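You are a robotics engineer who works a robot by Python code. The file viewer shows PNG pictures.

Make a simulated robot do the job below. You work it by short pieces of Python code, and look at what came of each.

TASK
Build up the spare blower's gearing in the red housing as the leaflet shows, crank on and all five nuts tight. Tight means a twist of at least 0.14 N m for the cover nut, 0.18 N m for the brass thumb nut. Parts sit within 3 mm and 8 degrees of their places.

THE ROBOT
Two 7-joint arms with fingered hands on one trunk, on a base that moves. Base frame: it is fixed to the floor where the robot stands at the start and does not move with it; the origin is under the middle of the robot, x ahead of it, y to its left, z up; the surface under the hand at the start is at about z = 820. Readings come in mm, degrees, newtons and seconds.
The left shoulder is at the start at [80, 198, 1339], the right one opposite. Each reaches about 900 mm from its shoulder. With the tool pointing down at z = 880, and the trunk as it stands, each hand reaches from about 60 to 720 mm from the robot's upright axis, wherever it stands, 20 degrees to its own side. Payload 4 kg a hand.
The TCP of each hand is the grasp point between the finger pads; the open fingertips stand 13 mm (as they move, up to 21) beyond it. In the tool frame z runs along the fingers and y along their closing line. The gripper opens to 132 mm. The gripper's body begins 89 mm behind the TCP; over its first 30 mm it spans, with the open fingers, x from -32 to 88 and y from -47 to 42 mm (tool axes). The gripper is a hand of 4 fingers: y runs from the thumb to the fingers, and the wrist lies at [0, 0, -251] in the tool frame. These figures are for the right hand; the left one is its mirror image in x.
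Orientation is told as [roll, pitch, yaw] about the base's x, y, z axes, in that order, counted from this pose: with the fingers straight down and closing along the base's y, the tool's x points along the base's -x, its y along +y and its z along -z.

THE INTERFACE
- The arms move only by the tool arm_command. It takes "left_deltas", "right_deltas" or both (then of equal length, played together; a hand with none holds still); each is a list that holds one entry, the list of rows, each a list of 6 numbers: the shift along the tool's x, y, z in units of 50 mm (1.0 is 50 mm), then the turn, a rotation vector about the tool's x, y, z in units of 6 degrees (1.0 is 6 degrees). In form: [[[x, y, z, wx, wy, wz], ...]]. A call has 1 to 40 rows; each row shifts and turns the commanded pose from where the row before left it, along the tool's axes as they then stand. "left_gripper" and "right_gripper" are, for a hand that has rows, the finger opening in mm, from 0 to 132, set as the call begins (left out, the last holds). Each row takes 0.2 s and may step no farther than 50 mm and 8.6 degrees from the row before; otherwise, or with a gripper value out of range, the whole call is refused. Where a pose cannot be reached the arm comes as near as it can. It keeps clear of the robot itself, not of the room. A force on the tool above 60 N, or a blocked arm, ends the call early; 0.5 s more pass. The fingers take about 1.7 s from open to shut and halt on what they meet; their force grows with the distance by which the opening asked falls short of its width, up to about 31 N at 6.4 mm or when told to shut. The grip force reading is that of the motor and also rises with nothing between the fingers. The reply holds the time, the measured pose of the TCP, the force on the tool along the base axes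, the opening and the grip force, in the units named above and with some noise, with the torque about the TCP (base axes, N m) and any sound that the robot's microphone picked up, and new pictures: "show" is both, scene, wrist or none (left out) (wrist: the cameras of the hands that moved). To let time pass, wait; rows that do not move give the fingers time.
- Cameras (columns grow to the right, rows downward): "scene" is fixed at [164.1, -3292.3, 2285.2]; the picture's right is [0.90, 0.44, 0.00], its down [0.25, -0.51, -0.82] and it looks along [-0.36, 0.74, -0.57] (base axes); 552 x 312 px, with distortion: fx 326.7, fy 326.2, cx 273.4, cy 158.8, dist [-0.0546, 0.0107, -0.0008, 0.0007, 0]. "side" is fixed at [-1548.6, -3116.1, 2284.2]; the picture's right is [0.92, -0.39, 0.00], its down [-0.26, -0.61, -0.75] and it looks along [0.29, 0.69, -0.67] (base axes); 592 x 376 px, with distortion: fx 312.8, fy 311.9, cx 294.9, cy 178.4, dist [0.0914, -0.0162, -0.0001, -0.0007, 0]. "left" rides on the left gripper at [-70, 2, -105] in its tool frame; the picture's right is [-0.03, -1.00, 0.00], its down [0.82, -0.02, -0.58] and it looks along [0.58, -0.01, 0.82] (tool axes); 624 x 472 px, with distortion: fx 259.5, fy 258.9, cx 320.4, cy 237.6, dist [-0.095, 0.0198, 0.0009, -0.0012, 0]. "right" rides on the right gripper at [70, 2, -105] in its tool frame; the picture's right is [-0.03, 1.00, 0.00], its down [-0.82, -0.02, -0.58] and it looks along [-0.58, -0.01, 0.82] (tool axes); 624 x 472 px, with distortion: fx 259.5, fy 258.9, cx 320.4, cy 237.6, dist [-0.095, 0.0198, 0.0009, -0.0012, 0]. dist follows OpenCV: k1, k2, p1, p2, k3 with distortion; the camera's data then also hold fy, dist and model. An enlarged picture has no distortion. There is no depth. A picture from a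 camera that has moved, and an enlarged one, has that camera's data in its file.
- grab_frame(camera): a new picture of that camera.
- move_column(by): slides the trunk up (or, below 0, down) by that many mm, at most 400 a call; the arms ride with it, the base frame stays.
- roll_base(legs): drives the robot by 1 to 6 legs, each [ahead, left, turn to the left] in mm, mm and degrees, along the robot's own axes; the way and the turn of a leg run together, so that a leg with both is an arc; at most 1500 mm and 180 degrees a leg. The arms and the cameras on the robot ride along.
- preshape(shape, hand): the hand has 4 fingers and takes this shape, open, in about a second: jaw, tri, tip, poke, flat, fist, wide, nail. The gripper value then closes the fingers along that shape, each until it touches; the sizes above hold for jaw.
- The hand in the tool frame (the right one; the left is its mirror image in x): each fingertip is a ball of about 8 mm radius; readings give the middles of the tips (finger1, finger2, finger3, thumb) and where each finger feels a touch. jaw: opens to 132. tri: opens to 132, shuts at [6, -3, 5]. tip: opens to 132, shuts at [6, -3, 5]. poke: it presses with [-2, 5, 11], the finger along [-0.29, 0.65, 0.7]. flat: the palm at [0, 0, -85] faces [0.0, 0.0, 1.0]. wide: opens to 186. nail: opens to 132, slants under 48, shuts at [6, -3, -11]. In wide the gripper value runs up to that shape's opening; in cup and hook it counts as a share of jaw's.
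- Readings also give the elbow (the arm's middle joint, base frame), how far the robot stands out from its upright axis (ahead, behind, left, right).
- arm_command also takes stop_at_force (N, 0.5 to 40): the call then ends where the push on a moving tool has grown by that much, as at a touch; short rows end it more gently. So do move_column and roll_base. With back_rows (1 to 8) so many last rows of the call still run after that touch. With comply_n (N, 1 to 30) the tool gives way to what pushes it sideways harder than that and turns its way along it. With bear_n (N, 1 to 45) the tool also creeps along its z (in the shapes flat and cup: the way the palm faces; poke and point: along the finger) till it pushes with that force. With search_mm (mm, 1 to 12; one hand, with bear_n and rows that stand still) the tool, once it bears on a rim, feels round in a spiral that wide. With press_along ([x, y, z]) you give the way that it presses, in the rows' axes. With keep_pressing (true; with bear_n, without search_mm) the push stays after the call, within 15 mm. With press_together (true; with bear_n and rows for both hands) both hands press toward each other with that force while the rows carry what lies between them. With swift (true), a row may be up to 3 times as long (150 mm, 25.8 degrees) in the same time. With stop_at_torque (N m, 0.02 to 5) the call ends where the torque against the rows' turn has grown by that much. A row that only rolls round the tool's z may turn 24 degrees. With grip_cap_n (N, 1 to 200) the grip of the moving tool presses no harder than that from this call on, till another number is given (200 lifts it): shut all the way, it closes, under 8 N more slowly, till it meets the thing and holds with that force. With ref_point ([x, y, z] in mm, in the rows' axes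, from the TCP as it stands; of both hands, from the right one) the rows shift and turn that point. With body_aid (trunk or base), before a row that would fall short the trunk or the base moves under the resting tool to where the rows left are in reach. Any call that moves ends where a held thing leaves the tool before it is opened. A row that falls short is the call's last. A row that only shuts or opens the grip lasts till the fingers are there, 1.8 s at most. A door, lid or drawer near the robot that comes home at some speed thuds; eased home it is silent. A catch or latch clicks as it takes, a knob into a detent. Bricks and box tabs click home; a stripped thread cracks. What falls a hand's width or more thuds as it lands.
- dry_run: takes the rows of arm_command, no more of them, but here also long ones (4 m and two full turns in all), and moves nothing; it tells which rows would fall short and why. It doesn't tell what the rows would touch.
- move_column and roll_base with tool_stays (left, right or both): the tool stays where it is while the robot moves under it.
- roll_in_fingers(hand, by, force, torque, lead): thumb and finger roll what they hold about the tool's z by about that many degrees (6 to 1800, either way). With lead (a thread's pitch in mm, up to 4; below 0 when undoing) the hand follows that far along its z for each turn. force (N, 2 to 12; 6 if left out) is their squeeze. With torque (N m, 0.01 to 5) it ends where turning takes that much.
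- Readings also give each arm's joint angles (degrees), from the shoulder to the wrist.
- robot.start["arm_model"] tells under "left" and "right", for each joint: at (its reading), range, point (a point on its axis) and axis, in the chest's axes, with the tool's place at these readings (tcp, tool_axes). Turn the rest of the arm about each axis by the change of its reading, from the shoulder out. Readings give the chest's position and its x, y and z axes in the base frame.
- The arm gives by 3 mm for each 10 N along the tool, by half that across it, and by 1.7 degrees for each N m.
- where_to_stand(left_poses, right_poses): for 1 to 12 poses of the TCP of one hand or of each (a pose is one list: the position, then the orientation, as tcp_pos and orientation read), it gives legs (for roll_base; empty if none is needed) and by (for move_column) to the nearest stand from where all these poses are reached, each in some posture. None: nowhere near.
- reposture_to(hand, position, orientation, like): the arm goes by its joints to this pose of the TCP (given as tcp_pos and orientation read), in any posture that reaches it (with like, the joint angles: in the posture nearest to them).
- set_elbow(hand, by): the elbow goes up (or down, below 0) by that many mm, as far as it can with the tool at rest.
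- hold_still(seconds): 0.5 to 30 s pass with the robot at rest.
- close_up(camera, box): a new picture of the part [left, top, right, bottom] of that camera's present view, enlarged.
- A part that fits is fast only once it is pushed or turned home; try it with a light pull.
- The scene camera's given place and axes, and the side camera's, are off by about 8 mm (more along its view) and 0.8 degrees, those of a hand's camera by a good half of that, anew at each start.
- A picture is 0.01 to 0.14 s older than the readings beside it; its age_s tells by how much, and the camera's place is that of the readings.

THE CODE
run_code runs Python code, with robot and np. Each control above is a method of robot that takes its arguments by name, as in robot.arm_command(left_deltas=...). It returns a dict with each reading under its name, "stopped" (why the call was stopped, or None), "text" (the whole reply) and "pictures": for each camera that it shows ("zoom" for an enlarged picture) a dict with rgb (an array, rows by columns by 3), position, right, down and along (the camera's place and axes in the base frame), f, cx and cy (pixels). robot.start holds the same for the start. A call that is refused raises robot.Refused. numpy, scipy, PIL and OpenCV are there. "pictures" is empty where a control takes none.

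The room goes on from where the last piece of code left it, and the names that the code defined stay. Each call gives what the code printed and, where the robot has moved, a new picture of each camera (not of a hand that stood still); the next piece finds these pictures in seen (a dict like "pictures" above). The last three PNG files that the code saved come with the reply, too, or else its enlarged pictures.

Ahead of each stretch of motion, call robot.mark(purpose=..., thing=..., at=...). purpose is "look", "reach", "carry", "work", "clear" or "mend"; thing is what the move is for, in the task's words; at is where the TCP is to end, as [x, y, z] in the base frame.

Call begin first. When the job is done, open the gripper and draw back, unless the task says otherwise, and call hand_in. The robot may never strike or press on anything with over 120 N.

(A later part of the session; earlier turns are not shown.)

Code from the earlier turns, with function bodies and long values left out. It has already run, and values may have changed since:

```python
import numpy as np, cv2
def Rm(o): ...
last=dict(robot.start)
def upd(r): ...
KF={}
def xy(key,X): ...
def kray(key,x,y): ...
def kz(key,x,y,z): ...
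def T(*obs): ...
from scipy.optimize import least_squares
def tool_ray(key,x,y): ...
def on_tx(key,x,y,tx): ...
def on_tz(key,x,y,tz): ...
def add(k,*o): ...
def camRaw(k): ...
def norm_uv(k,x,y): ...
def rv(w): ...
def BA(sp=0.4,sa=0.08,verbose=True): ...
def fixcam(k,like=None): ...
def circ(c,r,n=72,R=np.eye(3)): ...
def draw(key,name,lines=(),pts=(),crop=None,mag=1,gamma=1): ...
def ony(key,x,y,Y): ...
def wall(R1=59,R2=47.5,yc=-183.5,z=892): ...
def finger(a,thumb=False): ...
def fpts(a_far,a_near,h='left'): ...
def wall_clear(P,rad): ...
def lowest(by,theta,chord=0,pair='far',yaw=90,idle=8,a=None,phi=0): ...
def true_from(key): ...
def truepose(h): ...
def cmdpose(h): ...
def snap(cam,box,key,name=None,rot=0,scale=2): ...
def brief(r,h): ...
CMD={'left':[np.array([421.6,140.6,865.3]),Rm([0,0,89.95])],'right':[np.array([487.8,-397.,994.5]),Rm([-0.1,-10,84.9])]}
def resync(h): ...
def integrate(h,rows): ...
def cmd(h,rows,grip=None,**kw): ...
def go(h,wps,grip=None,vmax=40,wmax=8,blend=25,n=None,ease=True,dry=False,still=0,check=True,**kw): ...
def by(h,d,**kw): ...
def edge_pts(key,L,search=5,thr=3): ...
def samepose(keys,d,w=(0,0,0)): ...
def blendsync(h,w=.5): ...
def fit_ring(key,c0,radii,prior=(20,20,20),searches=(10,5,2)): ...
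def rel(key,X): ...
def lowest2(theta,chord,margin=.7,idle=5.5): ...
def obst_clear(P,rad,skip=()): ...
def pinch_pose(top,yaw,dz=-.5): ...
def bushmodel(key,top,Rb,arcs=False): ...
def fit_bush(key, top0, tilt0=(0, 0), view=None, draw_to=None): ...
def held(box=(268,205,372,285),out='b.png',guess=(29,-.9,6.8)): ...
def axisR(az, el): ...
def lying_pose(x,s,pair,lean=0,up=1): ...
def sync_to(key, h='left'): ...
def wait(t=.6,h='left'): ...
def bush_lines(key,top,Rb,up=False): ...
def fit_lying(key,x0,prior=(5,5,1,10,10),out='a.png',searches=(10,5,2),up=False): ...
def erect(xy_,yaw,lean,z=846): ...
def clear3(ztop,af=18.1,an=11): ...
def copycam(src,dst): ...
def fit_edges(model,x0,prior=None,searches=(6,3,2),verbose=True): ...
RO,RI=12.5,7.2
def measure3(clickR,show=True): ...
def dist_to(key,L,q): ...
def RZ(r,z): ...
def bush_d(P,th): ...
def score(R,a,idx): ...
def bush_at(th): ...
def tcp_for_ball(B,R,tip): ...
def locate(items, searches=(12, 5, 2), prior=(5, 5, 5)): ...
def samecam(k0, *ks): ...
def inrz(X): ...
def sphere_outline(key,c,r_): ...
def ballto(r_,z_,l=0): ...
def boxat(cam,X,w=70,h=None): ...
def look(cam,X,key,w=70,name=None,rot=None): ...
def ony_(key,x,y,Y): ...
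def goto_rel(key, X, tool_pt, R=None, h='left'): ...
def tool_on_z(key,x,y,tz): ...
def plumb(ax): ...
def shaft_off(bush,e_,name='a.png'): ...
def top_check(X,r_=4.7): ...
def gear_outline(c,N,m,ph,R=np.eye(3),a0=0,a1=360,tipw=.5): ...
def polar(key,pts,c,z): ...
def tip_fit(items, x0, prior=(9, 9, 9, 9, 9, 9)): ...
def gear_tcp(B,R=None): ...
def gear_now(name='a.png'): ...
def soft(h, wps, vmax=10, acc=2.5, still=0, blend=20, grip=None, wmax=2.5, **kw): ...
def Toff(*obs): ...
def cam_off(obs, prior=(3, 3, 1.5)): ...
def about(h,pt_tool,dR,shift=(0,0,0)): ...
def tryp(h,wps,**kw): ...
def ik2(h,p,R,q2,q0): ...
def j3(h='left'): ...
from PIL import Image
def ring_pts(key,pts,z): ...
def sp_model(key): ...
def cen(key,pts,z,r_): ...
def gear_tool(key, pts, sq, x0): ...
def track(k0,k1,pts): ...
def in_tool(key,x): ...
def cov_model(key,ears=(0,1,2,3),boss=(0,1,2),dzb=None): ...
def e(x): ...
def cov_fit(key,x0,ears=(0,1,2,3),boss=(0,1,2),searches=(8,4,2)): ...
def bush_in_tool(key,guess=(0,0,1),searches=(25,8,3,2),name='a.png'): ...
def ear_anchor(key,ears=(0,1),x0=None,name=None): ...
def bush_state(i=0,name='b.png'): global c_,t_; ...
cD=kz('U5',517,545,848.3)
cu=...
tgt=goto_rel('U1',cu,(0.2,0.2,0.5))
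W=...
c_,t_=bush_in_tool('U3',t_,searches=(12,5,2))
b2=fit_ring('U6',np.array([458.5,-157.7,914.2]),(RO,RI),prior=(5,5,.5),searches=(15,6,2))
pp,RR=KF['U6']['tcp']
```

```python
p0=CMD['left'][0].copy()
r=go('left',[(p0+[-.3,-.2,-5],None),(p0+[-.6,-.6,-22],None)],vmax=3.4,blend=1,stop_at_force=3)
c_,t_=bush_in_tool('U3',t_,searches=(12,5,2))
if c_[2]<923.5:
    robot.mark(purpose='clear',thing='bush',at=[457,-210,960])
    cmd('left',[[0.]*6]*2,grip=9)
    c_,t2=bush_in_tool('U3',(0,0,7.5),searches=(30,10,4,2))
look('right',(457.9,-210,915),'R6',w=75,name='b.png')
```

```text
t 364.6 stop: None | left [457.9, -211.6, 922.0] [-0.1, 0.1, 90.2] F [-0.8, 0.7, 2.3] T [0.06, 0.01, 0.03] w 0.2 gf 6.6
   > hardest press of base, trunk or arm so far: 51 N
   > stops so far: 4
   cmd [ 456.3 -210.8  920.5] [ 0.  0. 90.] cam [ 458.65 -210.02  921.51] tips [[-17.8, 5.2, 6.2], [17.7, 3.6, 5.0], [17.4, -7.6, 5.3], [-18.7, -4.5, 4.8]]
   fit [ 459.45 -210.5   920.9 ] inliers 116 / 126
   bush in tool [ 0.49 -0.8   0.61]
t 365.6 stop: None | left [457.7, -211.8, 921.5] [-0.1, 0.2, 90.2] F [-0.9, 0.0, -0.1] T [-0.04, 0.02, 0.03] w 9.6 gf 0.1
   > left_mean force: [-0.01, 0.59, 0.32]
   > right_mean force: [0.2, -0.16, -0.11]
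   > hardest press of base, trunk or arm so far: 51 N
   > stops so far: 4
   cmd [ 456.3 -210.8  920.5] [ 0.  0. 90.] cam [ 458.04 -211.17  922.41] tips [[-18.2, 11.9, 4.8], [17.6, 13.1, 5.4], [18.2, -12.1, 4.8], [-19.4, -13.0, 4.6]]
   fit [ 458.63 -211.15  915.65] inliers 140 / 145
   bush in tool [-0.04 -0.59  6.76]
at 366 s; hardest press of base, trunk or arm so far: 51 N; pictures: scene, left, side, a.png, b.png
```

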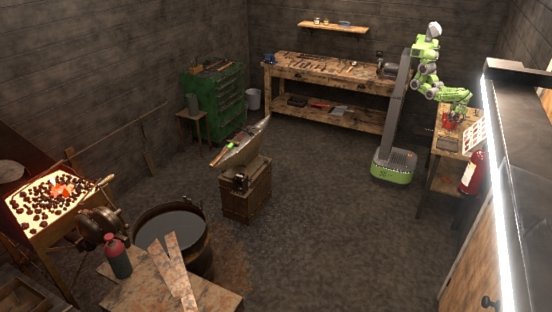

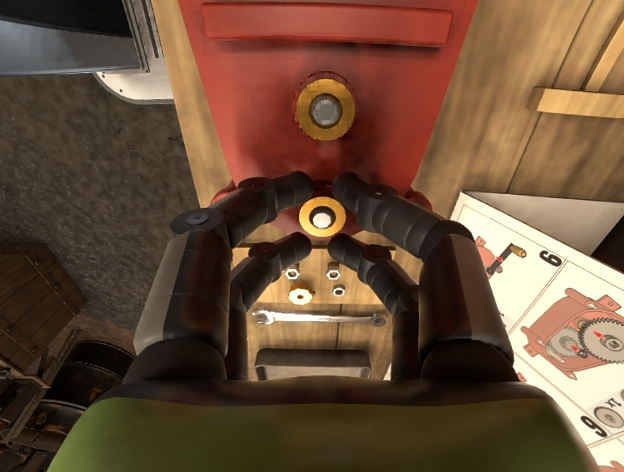

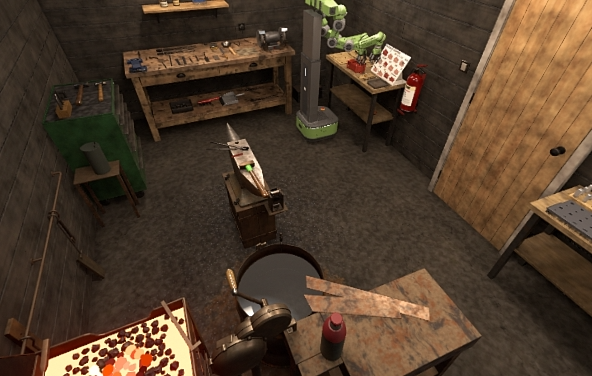

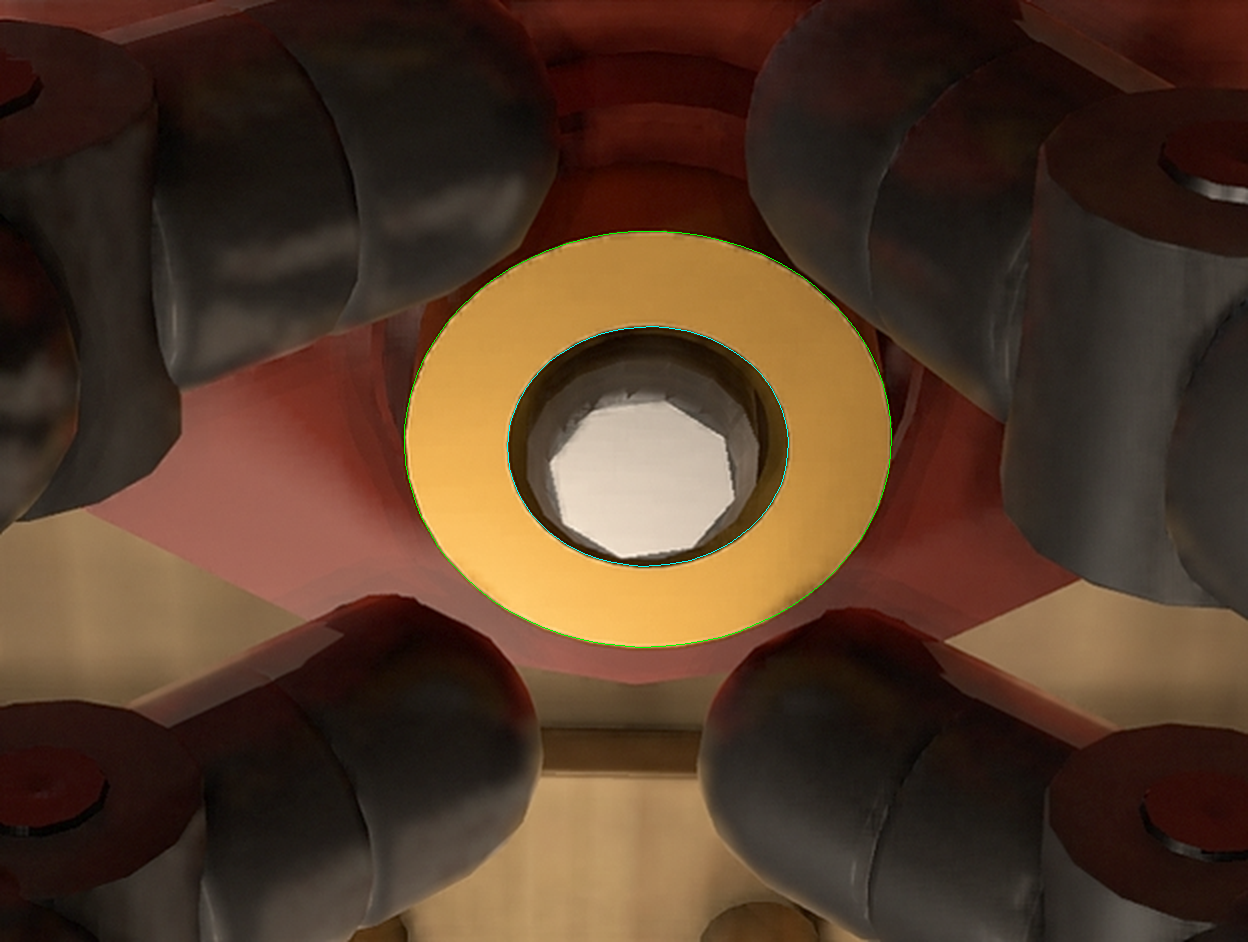

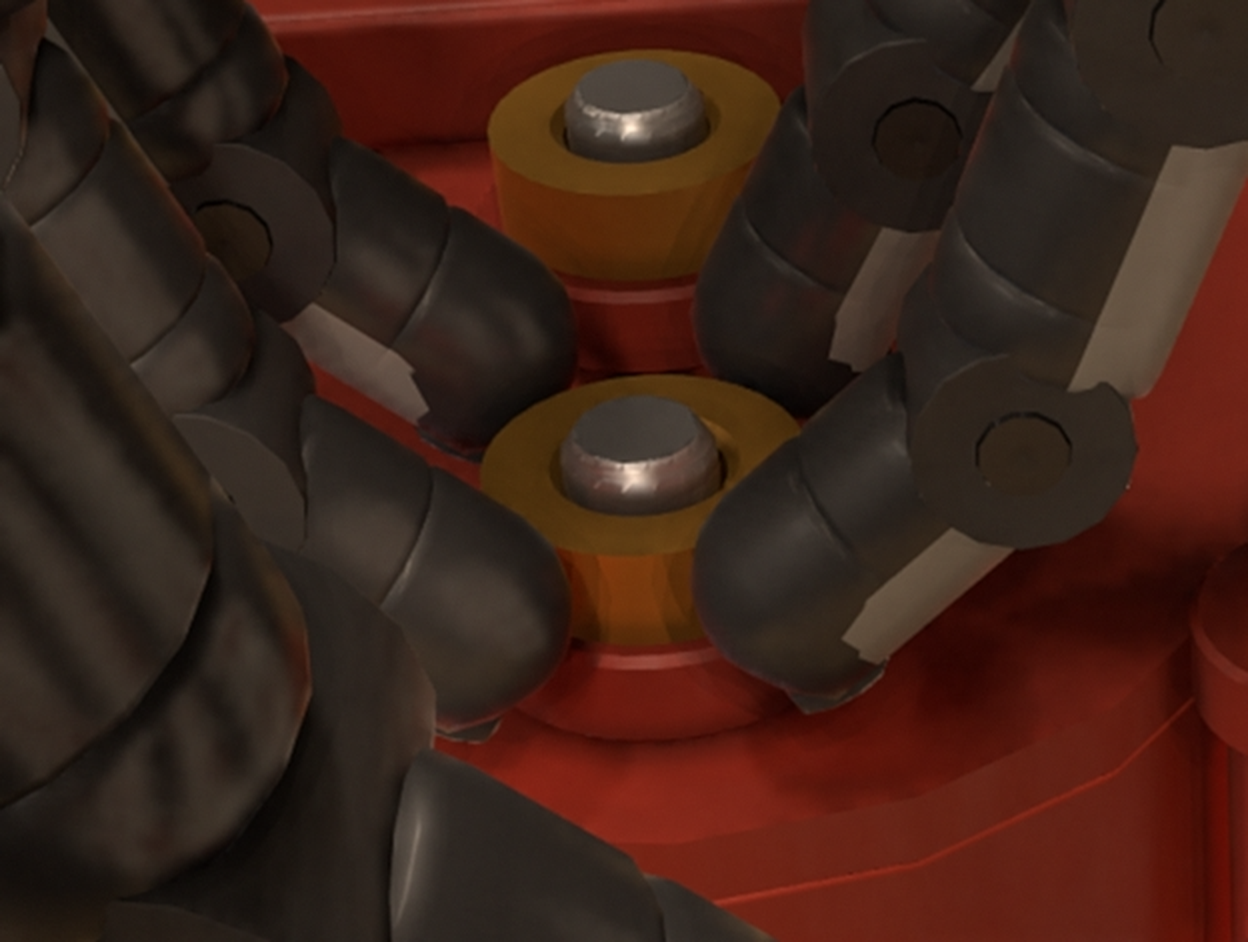

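```python
look('right',(440,-338,836),'N0',w=190,name='a.png')
look('left',(455,-338,836),'N1',w=90,name='b.png')
p=robot.grab_frame(camera='right')['pictures']['right'];Image.fromarray(p['rgb']).resize((1248,944),Image.LANCZOS).rotate(180).save('c.png')
```

```text
at 366 s; hardest press of base, trunk or arm so far: 51 N; pictures: a.png, b.png, c.png
```

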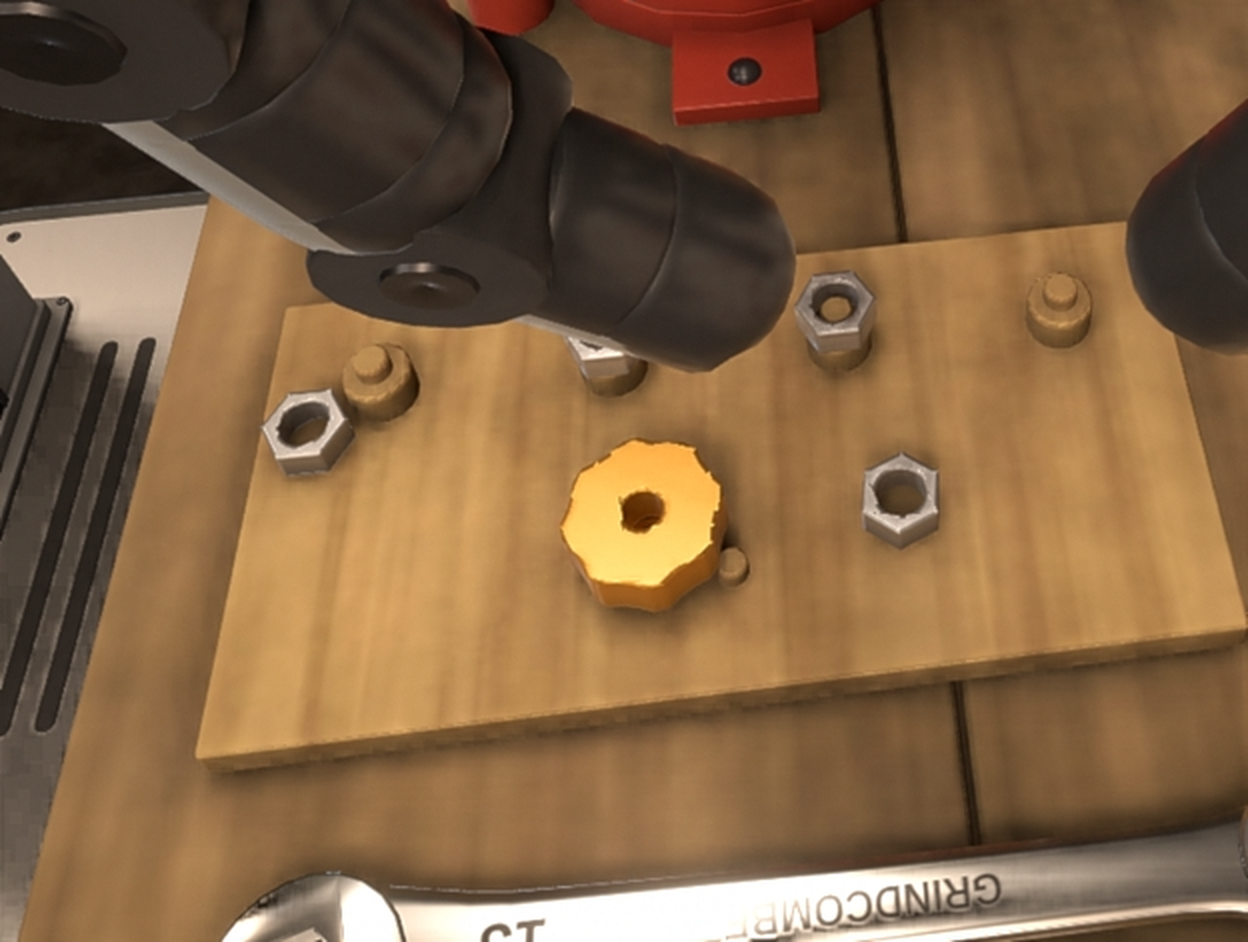

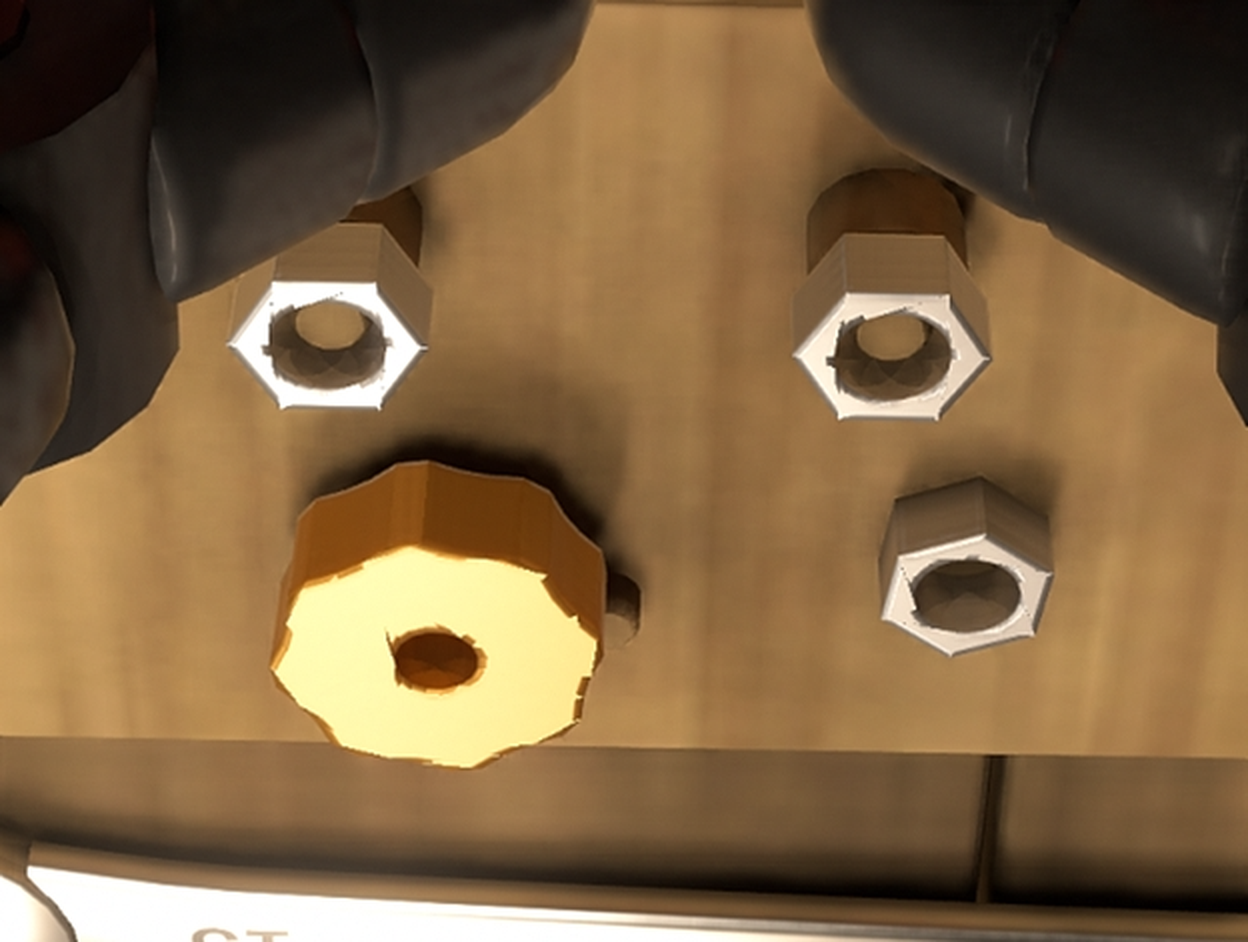

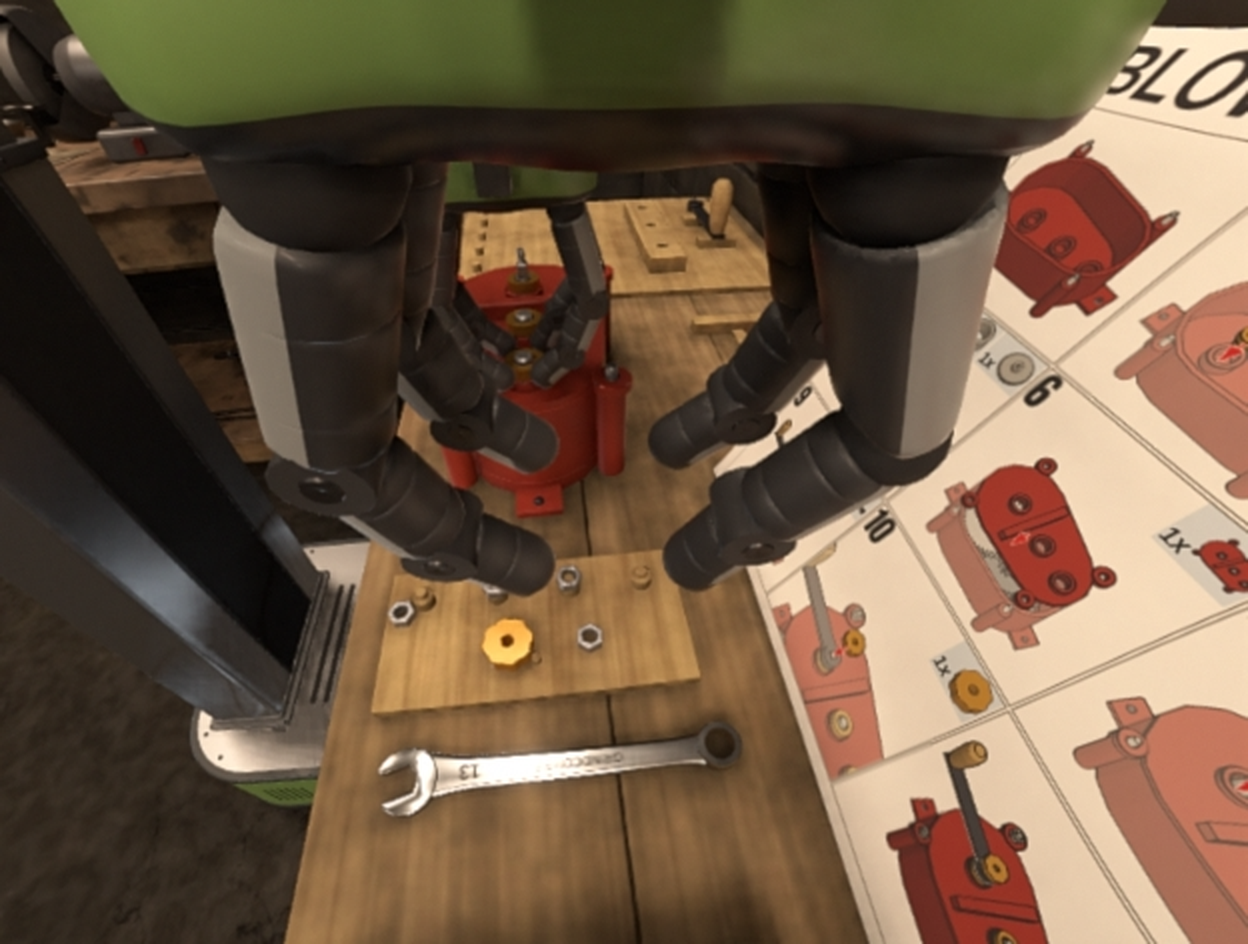

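```python
def hexv(c,ph,r_=7.5,Rg=np.eye(3)):
    a=np.radians(ph+60*np.arange(7));return np.array(c)+np.c_[r_*np.cos(a),r_*np.sin(a),0*a]@Rg.T
def hex_fit(obs,x0,prior=(9,9,2,30),r_=7.5,tilt=False):
    # obs: (key,corner pixels,dz); x = centre of top, phase of a corner (, tilt x,y)
    def e(x):
        Rg=rv([x[4],x[5],0]) if tilt else np.eye(3);o=[]
        for key,pts,dz in obs:
            Q=xy(key,hexv(x[:3]+Rg@[0,0,dz],x[3],r_,Rg)[:6])
            for q in pts: j=np.argmin(np.linalg.norm(Q-q,axis=1));o+=list((Q[j]-q)/2)
        return np.r_[o,(x-x0)/np.array(prior)]
    x0=np.array(x0,float);s=least_squares(e,x0,loss='soft_l1');print('   hex',s.x,'rms',(2*np.sqrt(np.mean(s.fun[:-len(x0)]**2))).round(1));return s.x
n2=hex_fit([('N1',[(228,344),(273,282),(378,282),(428,348),(381,409),(279,409)],0)],[432.6,-322,842,0],(9,9,.3,30))
n3=hex_fit([('N1',[(793,355),(845,293),(950,295),(992,360),(938,420),(836,419)],0),('N1',[(843,232),(946,235)],-6.5)],[474,-322,842,0],(9,9,.3,30))
n4=hex_fit([('N1',[(896,555),(985,533),(1054,575),(1034,636),(951,657),(882,618)],0),('N1',[(895,496),(980,476),(1049,516)],-6.5)],[483,-356,834.4,20],(9,9,.3,30))
n4r=hex_fit([('N0',[(902,452),(939,470),(937,509),(900,531),(864,511),(865,470)],0)],[483,-356,834.4,20],(9,9,.1,30))
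n1r=hex_fit([('N0',[(262,430),(290,393),(332,389),(347,420),(319,453),(277,458)],0)],[379,-330,834.4,0],(9,9,.1,30))
n3r=hex_fit([('N0',[(797,305),(815,274),(855,270),(874,300),(857,332),(816,335)],0)],[474,-322,842,0],(9,9,.1,30))
print('peg1 pin',kz('N0',371,361,839),'peg base',kz('N0',381,385,831),'peg4',kz('N0',1060,289,839))
print('board',kz('N0',287,308,828),kz('N0',196,757,828),kz('N0',1246,630,828))
print('thumb',T(('N0',643,511),('N1',437,660)),kz('N1',437,660,841.6),kz('N0',643,511,841.6),'its peg',kz('N0',733,566,832))
print(last['left_tcp_pos'],tryp('left',[((457,-215,950),None),((474,-304,900),[0,0,60])]))
```

```text
hex [ 432.28 -325.09  842.03   -0.33] rms 1.1
   hex [ 474.51 -325.33  842.07   -0.49] rms 1.2
   hex [ 482.99 -359.95  834.43   22.19] rms 1.3
   hex [ 483.88 -354.97  834.4    23.3 ] rms 1.2
   hex [ 380.34 -329.62  834.4    -0.48] rms 1.1
   hex [ 475.4  -321.02  842.     -2.59] rms 1.2
peg1 pin [ 391.84 -321.16  839.  ] peg base [ 391.62 -321.24  831.  ] peg4 [ 516.93 -321.14  839.  ]
board [ 370.48 -300.09  828.  ] [ 370.58 -382.58  828.  ] [ 537.92 -383.03  828.  ]
thumb (array([ 440.59, -358.08,  843.44]), [0.76, 0.76]) [ 439.68 -360.34  841.6 ] [ 441.08 -357.15  841.6 ] its peg [ 454.75 -363.78  832.  ]
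[457.7, -211.8, 921.5] (6, 'every row is in reach')
at 366 s; hardest press of base, trunk or arm so far: 51 N; pictures: scene, side
```

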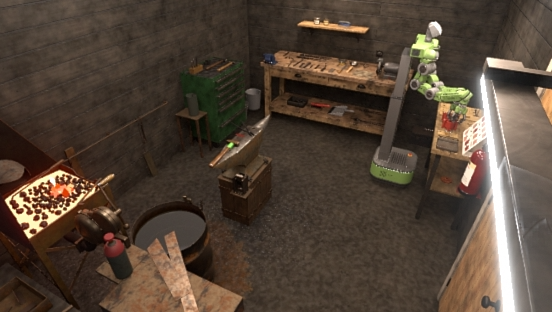

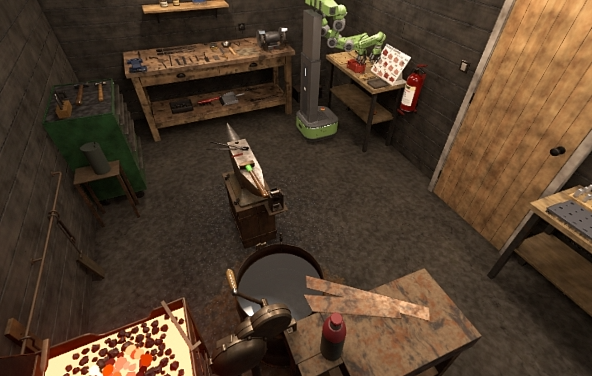

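```python
go('left',[((457,-212,946),[0,0,90])],vmax=20)
look('right',(457.9,-170,912),'R6',w=90,name='b.png')
robot.mark(purpose='reach',thing='cover nut',at=[483,-338,850])
r=upd(robot.roll_base(legs=[[0,-110,0]]))
brief(r,'left');brief(r,'right');print(r['robot x, y, heading'],j3('left'),j3('right'))
resync('left');resync('right')
r=upd(robot.preshape(shape='nail',hand='left'));brief(r,'left');print(r['left_fingertips'],last["left joints allow a turn about the tool's z of"])
look('left',(440,-340,836),'N1',w=220,name='a.png')
```

```text
t 366.6 stop: None | left [458.3, -211.9, 945.2] [-0.1, 0.2, 90.2] F [-0.4, -0.3, -0.2] T [-0.03, 0.01, 0.01] w 9.7 gf 0.0
   > hardest press of base, trunk or arm so far: 51 N
   > stops so far: 4
   cmd [ 457. -212.  946.] [ 0.  0. 90.] cam [ 459.47 -210.68  946.17] tips [[-18.2, 11.9, 4.8], [17.6, 13.1, 5.4], [18.2, -12.1, 4.8], [-19.4, -13.0, 4.6]]
t 368.5 stop: None | left [459.7, -320.6, 945.4] [-0.1, 0.1, 90.2] F [0.5, 0.2, 0.4] T [-0.03, 0.0, -0.01] w 9.7 gf 0.0
   > hardest press of base, trunk or arm so far: 51 N
   > stops so far: 4
t 368.5 stop: None | right [488.1, -507.1, 994.0] [-0.2, -10.1, 84.8] F [-0.3, -0.2, 0.4] T [-0.01, 0.01, 0.01] w 25.1 gf 0.1
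   > hardest press of base, trunk or arm so far: 51 N
   > stops so far: 4
[52.8, -125.9, 0.2] [ 167.   32. 1181.] [  95. -300. 1182.]
t 369.4 stop: None | left [459.2, -319.6, 945.8] [-0.1, 0.2, 90.2] F [0.4, -0.2, 0.6] T [0.0, 0.0, -0.01] w 124.0 gf 0.1
   > hardest press of base, trunk or arm so far: 51 N
   > stops so far: 4
[[-17.8, 72.2, 5.4], [17.9, 73.7, 6.5], [18.0, -72.9, 5.8], [-19.3, -74.2, 4.9]] [180.0, -190.0]
at 369 s; hardest press of base, trunk or arm so far: 51 N; pictures: scene, right, left, side, b.png, a.png
```

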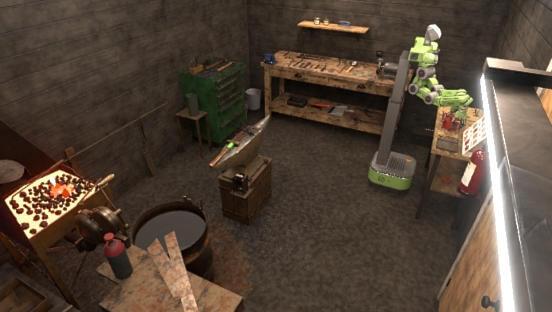

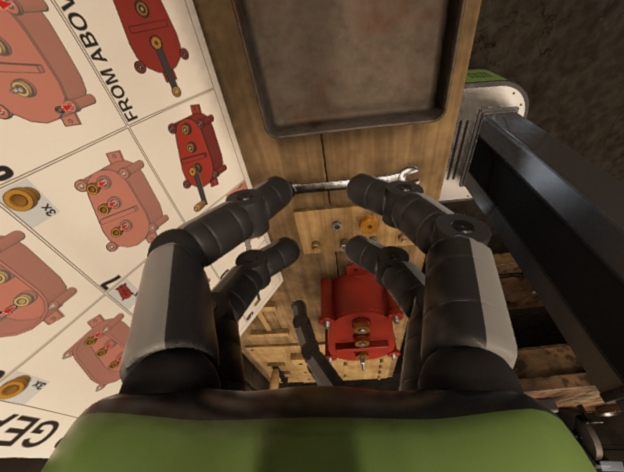

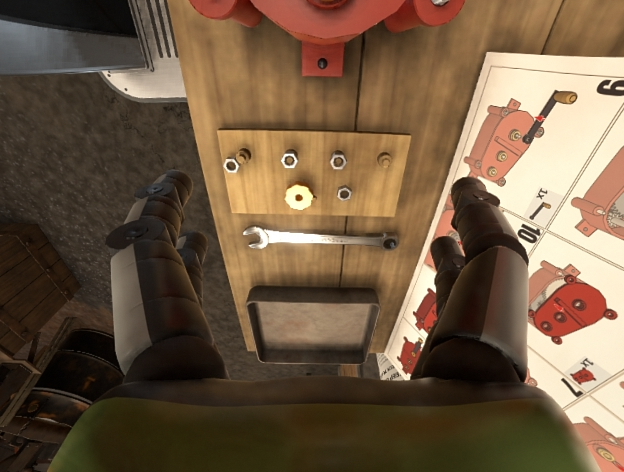

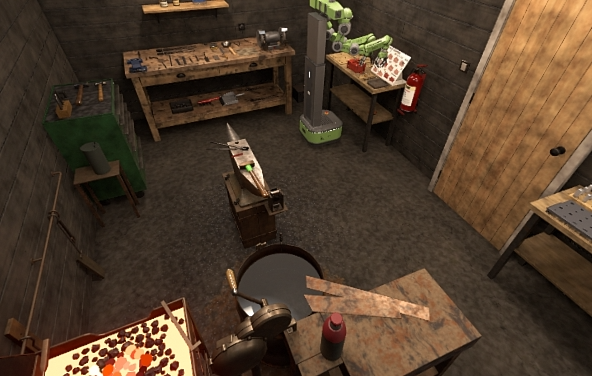

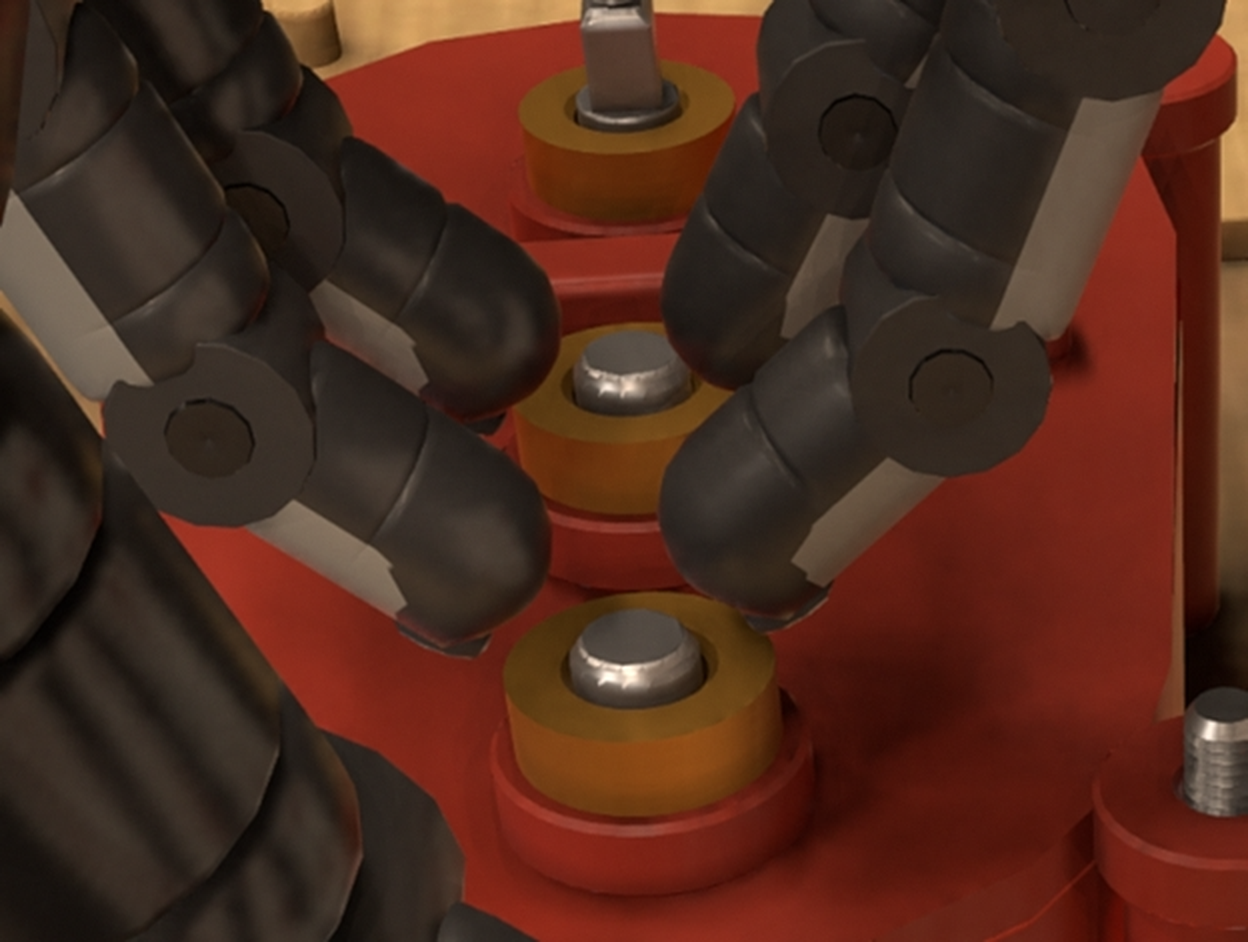

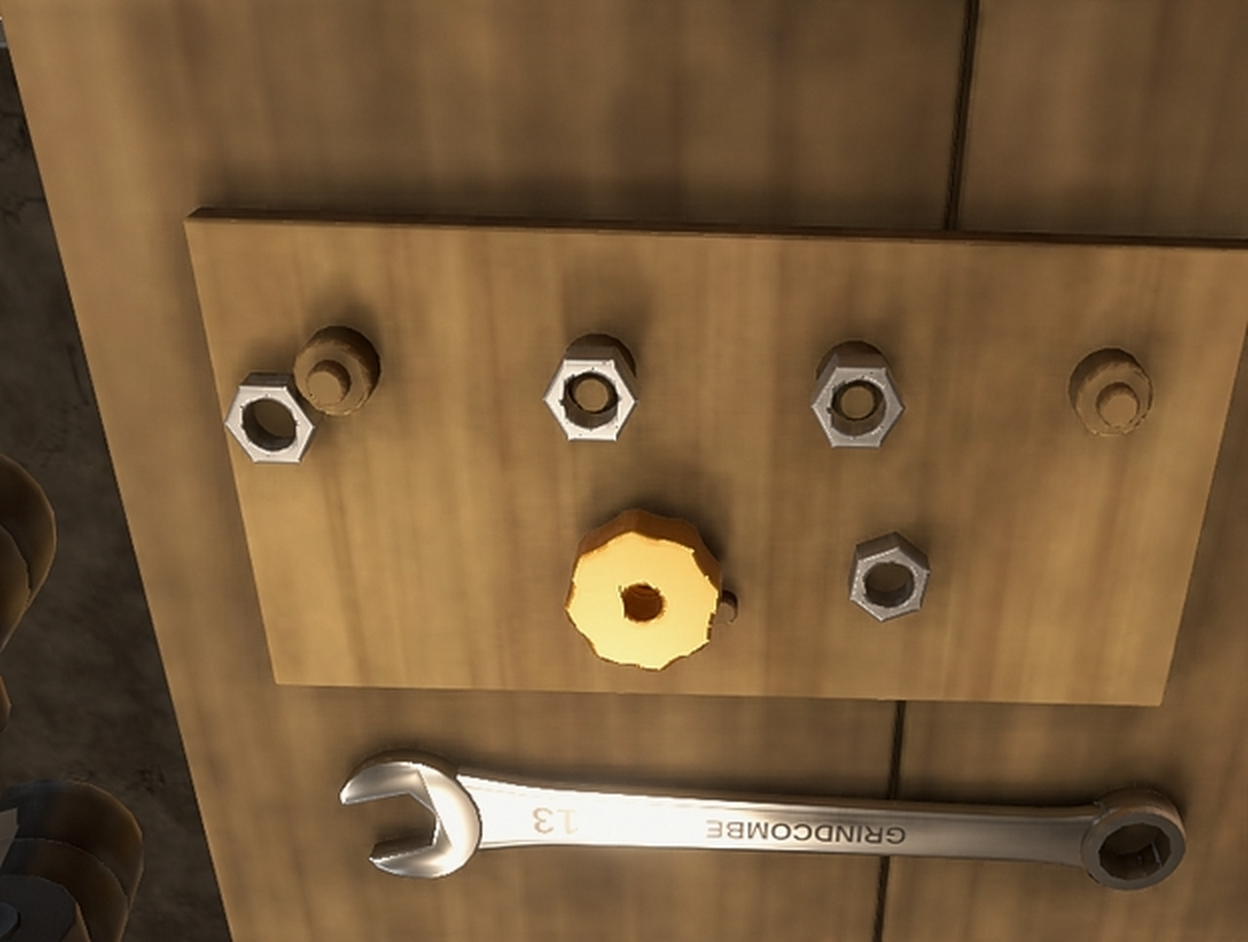

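```python
n1=hex_fit([('N1',[(225,421),(244,381),(290,381),(316,422),(298,462),(253,461)],0)],[379.5,-330,834.4,0],(9,9,.3,30))
n2=hex_fit([('N1',[(544,398),(566,357),(614,358),(637,400),(614,441),(567,440)],0)],[432.6,-322,843,0],(9,9,.3,30))
n3=hex_fit([('N1',[(811,404),(837,363),(884,364),(905,406),(880,447),(833,446)],0)],[474,-322,843,0],(9,9,.3,30))
n4=hex_fit([('N1',[(858,558),(897,543),(930,567),(922,605),(884,621),(851,596)],0)],[483,-356,834.4,22],(9,9,.3,30))
print('thumb',kz('N1',643,602,842.5),'peg1',kz('N1',325,382,841),'peg4',kz('N1',1116,406,841),'board',kz('N1',186,221,828),kz('N1',275,683,828),kz('N1',1161,705,828))
R120=Rm([0,0,119.5]);tp=np.r_[n3[:2],868]-R120@np.array([-18.3,0,0]);print(tp)
robot.mark(purpose='reach',thing='cover nut',at=list(map(float,np.r_[tp[:2],845])))
go('left',[(tp+[0,0,25],R120),(tp,R120)],grip=23,vmax=22,wmax=5,blend=15,still=3)
look('left',n3[:3],'N2',w=140,name='a.png')
look('right',tp+[0,0,0],'N3',w=90,name='b.png')
```

```text
hex [ 380.64 -331.17  834.4    -1.79] rms 1.7
   hex [ 433.89 -323.15  842.99   -1.01] rms 1.1
   hex [ 475.79 -323.08  843.      0.65] rms 0.8
   hex [ 484.37 -357.63  834.4    24.52] rms 0.7
thumb [ 441.28 -358.37  842.5 ] peg1 [ 392.41 -322.07  841.  ] peg4 [ 516.81 -322.9   841.  ] board [ 371.02 -301.87  828.  ] [ 370.15 -384.54  828.  ] [ 539.51 -385.68  828.  ]
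[ 484.8 -339.   868. ]
t 372.3 stop: None | left [483.0, -337.7, 867.4] [0.1, 0.0, 119.4] F [-0.2, 0.4, 0.2] T [-0.01, -0.01, 0.03] w 22.7 gf 0.0
   > left_mean force: [0.15, -0.11, -0.11]
   > right_mean force: [-0.05, 0.19, -0.06]
   > hardest press of base, trunk or arm so far: 51 N
   > stops so far: 4
   cmd [ 484.8 -339.   868. ] [  0.    0.  119.5] cam [ 483.24 -337.94  867.78] tips [[-17.3, 18.0, -11.8], [18.0, 18.9, -10.5], [18.2, -19.1, -11.9], [-18.1, -19.1, -11.3]]
at 372 s; hardest press of base, trunk or arm so far: 51 N; pictures: scene, left, side, a.png, b.png
```

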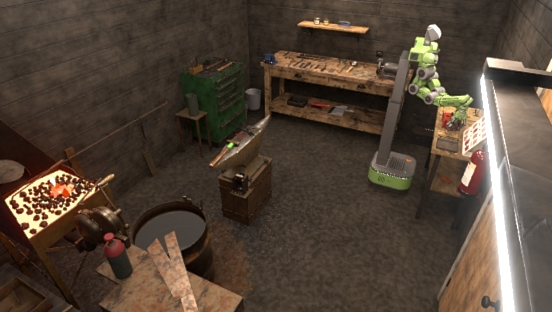

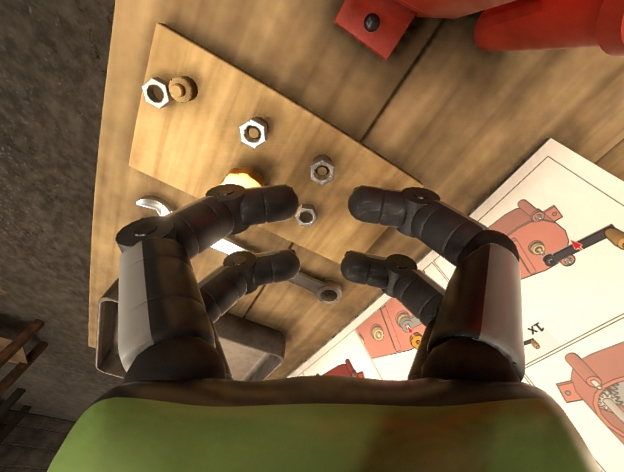

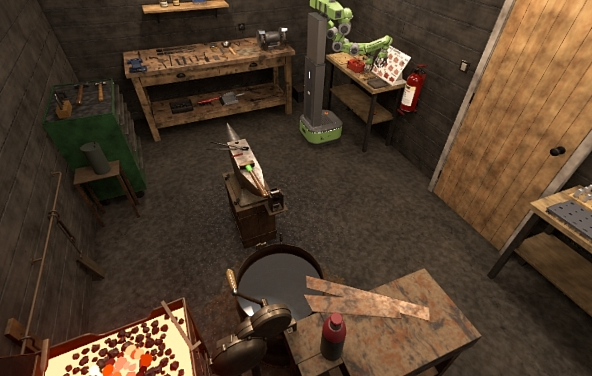

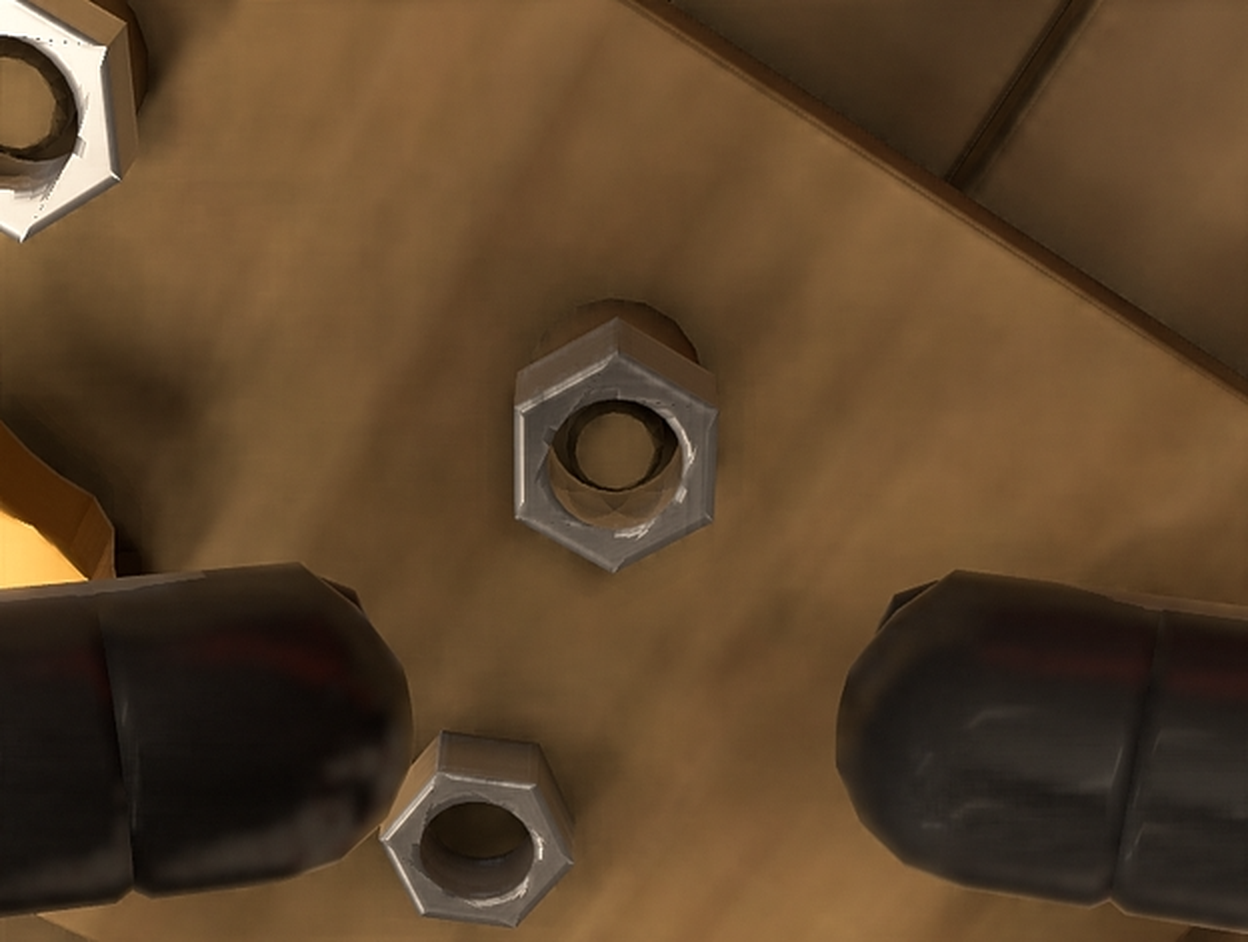

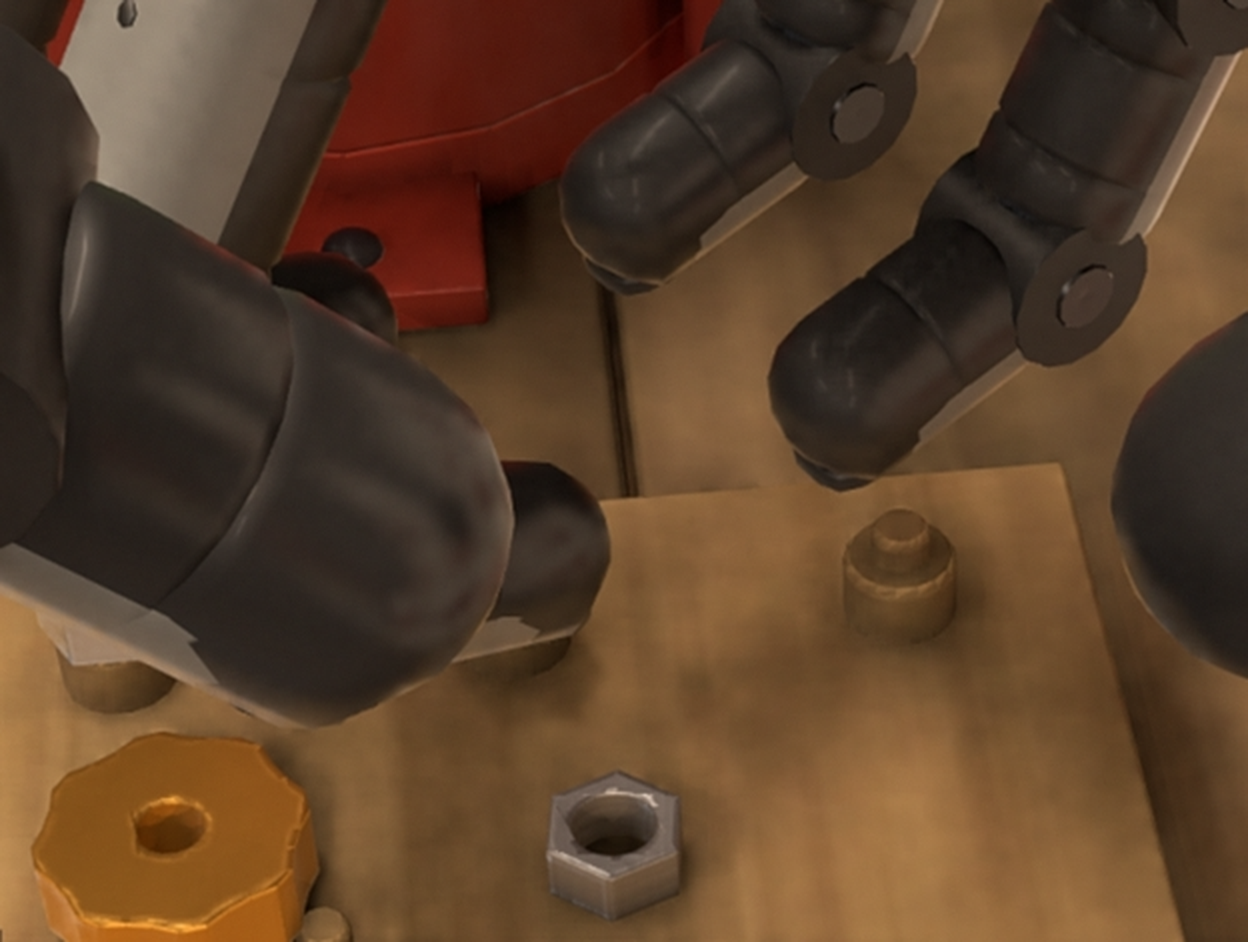

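```python
pp,RR=KF['N2']['tcp']
def to_tool(X): return RR.T@(np.array(X)-pp)
def on_tx(key,x,y,tx):
    o,d=kray(key,x,y);o=RR.T@(o-pp);d=RR.T@d;return o+d*(tx-o[0])/d[0]
for tx in (-23,-22,-21): print(tx,on_tx('N2',893,597,tx),on_tx('N2',355,590,tx))
print('ball from right cam',on_tx('N3',628,212,-18),on_tx('N3',838,398,18))
print('nail corners',on_tx('N3',632,295,-14),on_tx('N3',588,266,-22),on_tx('N3',840,491,22),on_tx('N3',797,455,14))
print('DIP',on_tx('N3',860,113,-18+9),on_tx('N3',1087,297,27))
n3=hex_fit([('N2',[(514,407),(617,349),(719,410),(715,520),(613,575),(514,518)],0),('N2',[(518,372),(617,315),(717,375)],-6.5)],[475.8,-323,843,0],(9,9,3,30))
n4b=hex_fit([('N2',[(436,769),(539,780),(574,862),(515,927),(421,916),(379,839)],0),('N2',[(442,731),(539,742)],-6.5)],[484.4,-357.6,834.4,24],(9,9,3,30))
print(to_tool(n3[:3]))
print('peg4 heights',[ony_('N3',*q,-322.5) for q in [(901,525),(900,553),(900,612)]])
```

```text
-23 [-23.   -14.17  -4.8 ] [-23.    13.6   -5.08]
-22 [-22.   -14.51  -2.66] [-22.    13.82  -2.95]
-21 [-21.   -14.85  -0.52] [-21.    14.04  -0.81]
ball from right cam [-18.   -17.1   -9.85] [ 18.   -16.66 -10.21]
nail corners [-14.   -14.52  -3.11] [-22.   -14.44  -1.8 ] [ 22.   -13.92  -2.87] [ 14.   -14.67  -1.38]
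DIP [ -9.   -39.24 -17.56] [ 27.   -38.97 -17.41]
   hex [ 474.85 -322.53  842.17   -0.23] rms 1.0
   hex [ 483.44 -357.18  833.57   22.44] rms 1.3
[-17.58  -0.29  25.6 ]
peg4 heights [array([ 515.97, -322.5 ,  840.31]), array([ 515.9 , -322.5 ,  836.27]), array([ 515.98, -322.5 ,  827.55])]
at 372 s; hardest press of base, trunk or arm so far: 51 N; pictures: none, as the robot has not moved
```

```python
PT=np.array([-18.0,-0.3,0.])
def at_pinch(X,yaw,pt=None):
    R_=Rm([0,0,yaw]);return (np.array(X,float)-R_@(PT if pt is None else np.array(pt,float)),R_)
c0=np.r_[n3[:2],0]
W=[at_pinch(c0+[0,0,z],y) for y,z in((150,868),(180,867),(210,864),(239.8,857))]
print(tryp('left',W,wmax=8))
go('left',W,vmax=30,wmax=8.2,blend=10,still=2)
look('left',n3[:3],'N2',w=110,name='a.png')
look('right',n3[:3]+[0,0,15],'N3',w=90,name='b.png')
```

```text
(17, 'every row is in reach')
t 376.5 stop: None | left [483.9, -306.0, 856.7] [0.1, -0.2, -120.3] F [0.3, -1.0, 0.8] T [0.01, 0.0, 0.0] w 21.3 gf 0.0
   > left_mean force: [0.0, -0.16, -0.15]
   > right_mean force: [-0.12, 0.39, 0.19]
   > hardest press of base, trunk or arm so far: 51 N
   > stops so far: 4
   cmd [ 484.16 -307.12  857.  ] [   0.     0.  -120.2] cam [ 483.25 -307.44  857.42] tips [[-17.6, 19.6, -10.5], [18.0, 18.9, -10.5], [17.5, -19.2, -10.7], [-18.1, -19.1, -11.3]]
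at 377 s; hardest press of base, trunk or arm so far: 51 N; pictures: scene, left, side, a.png, b.png
```

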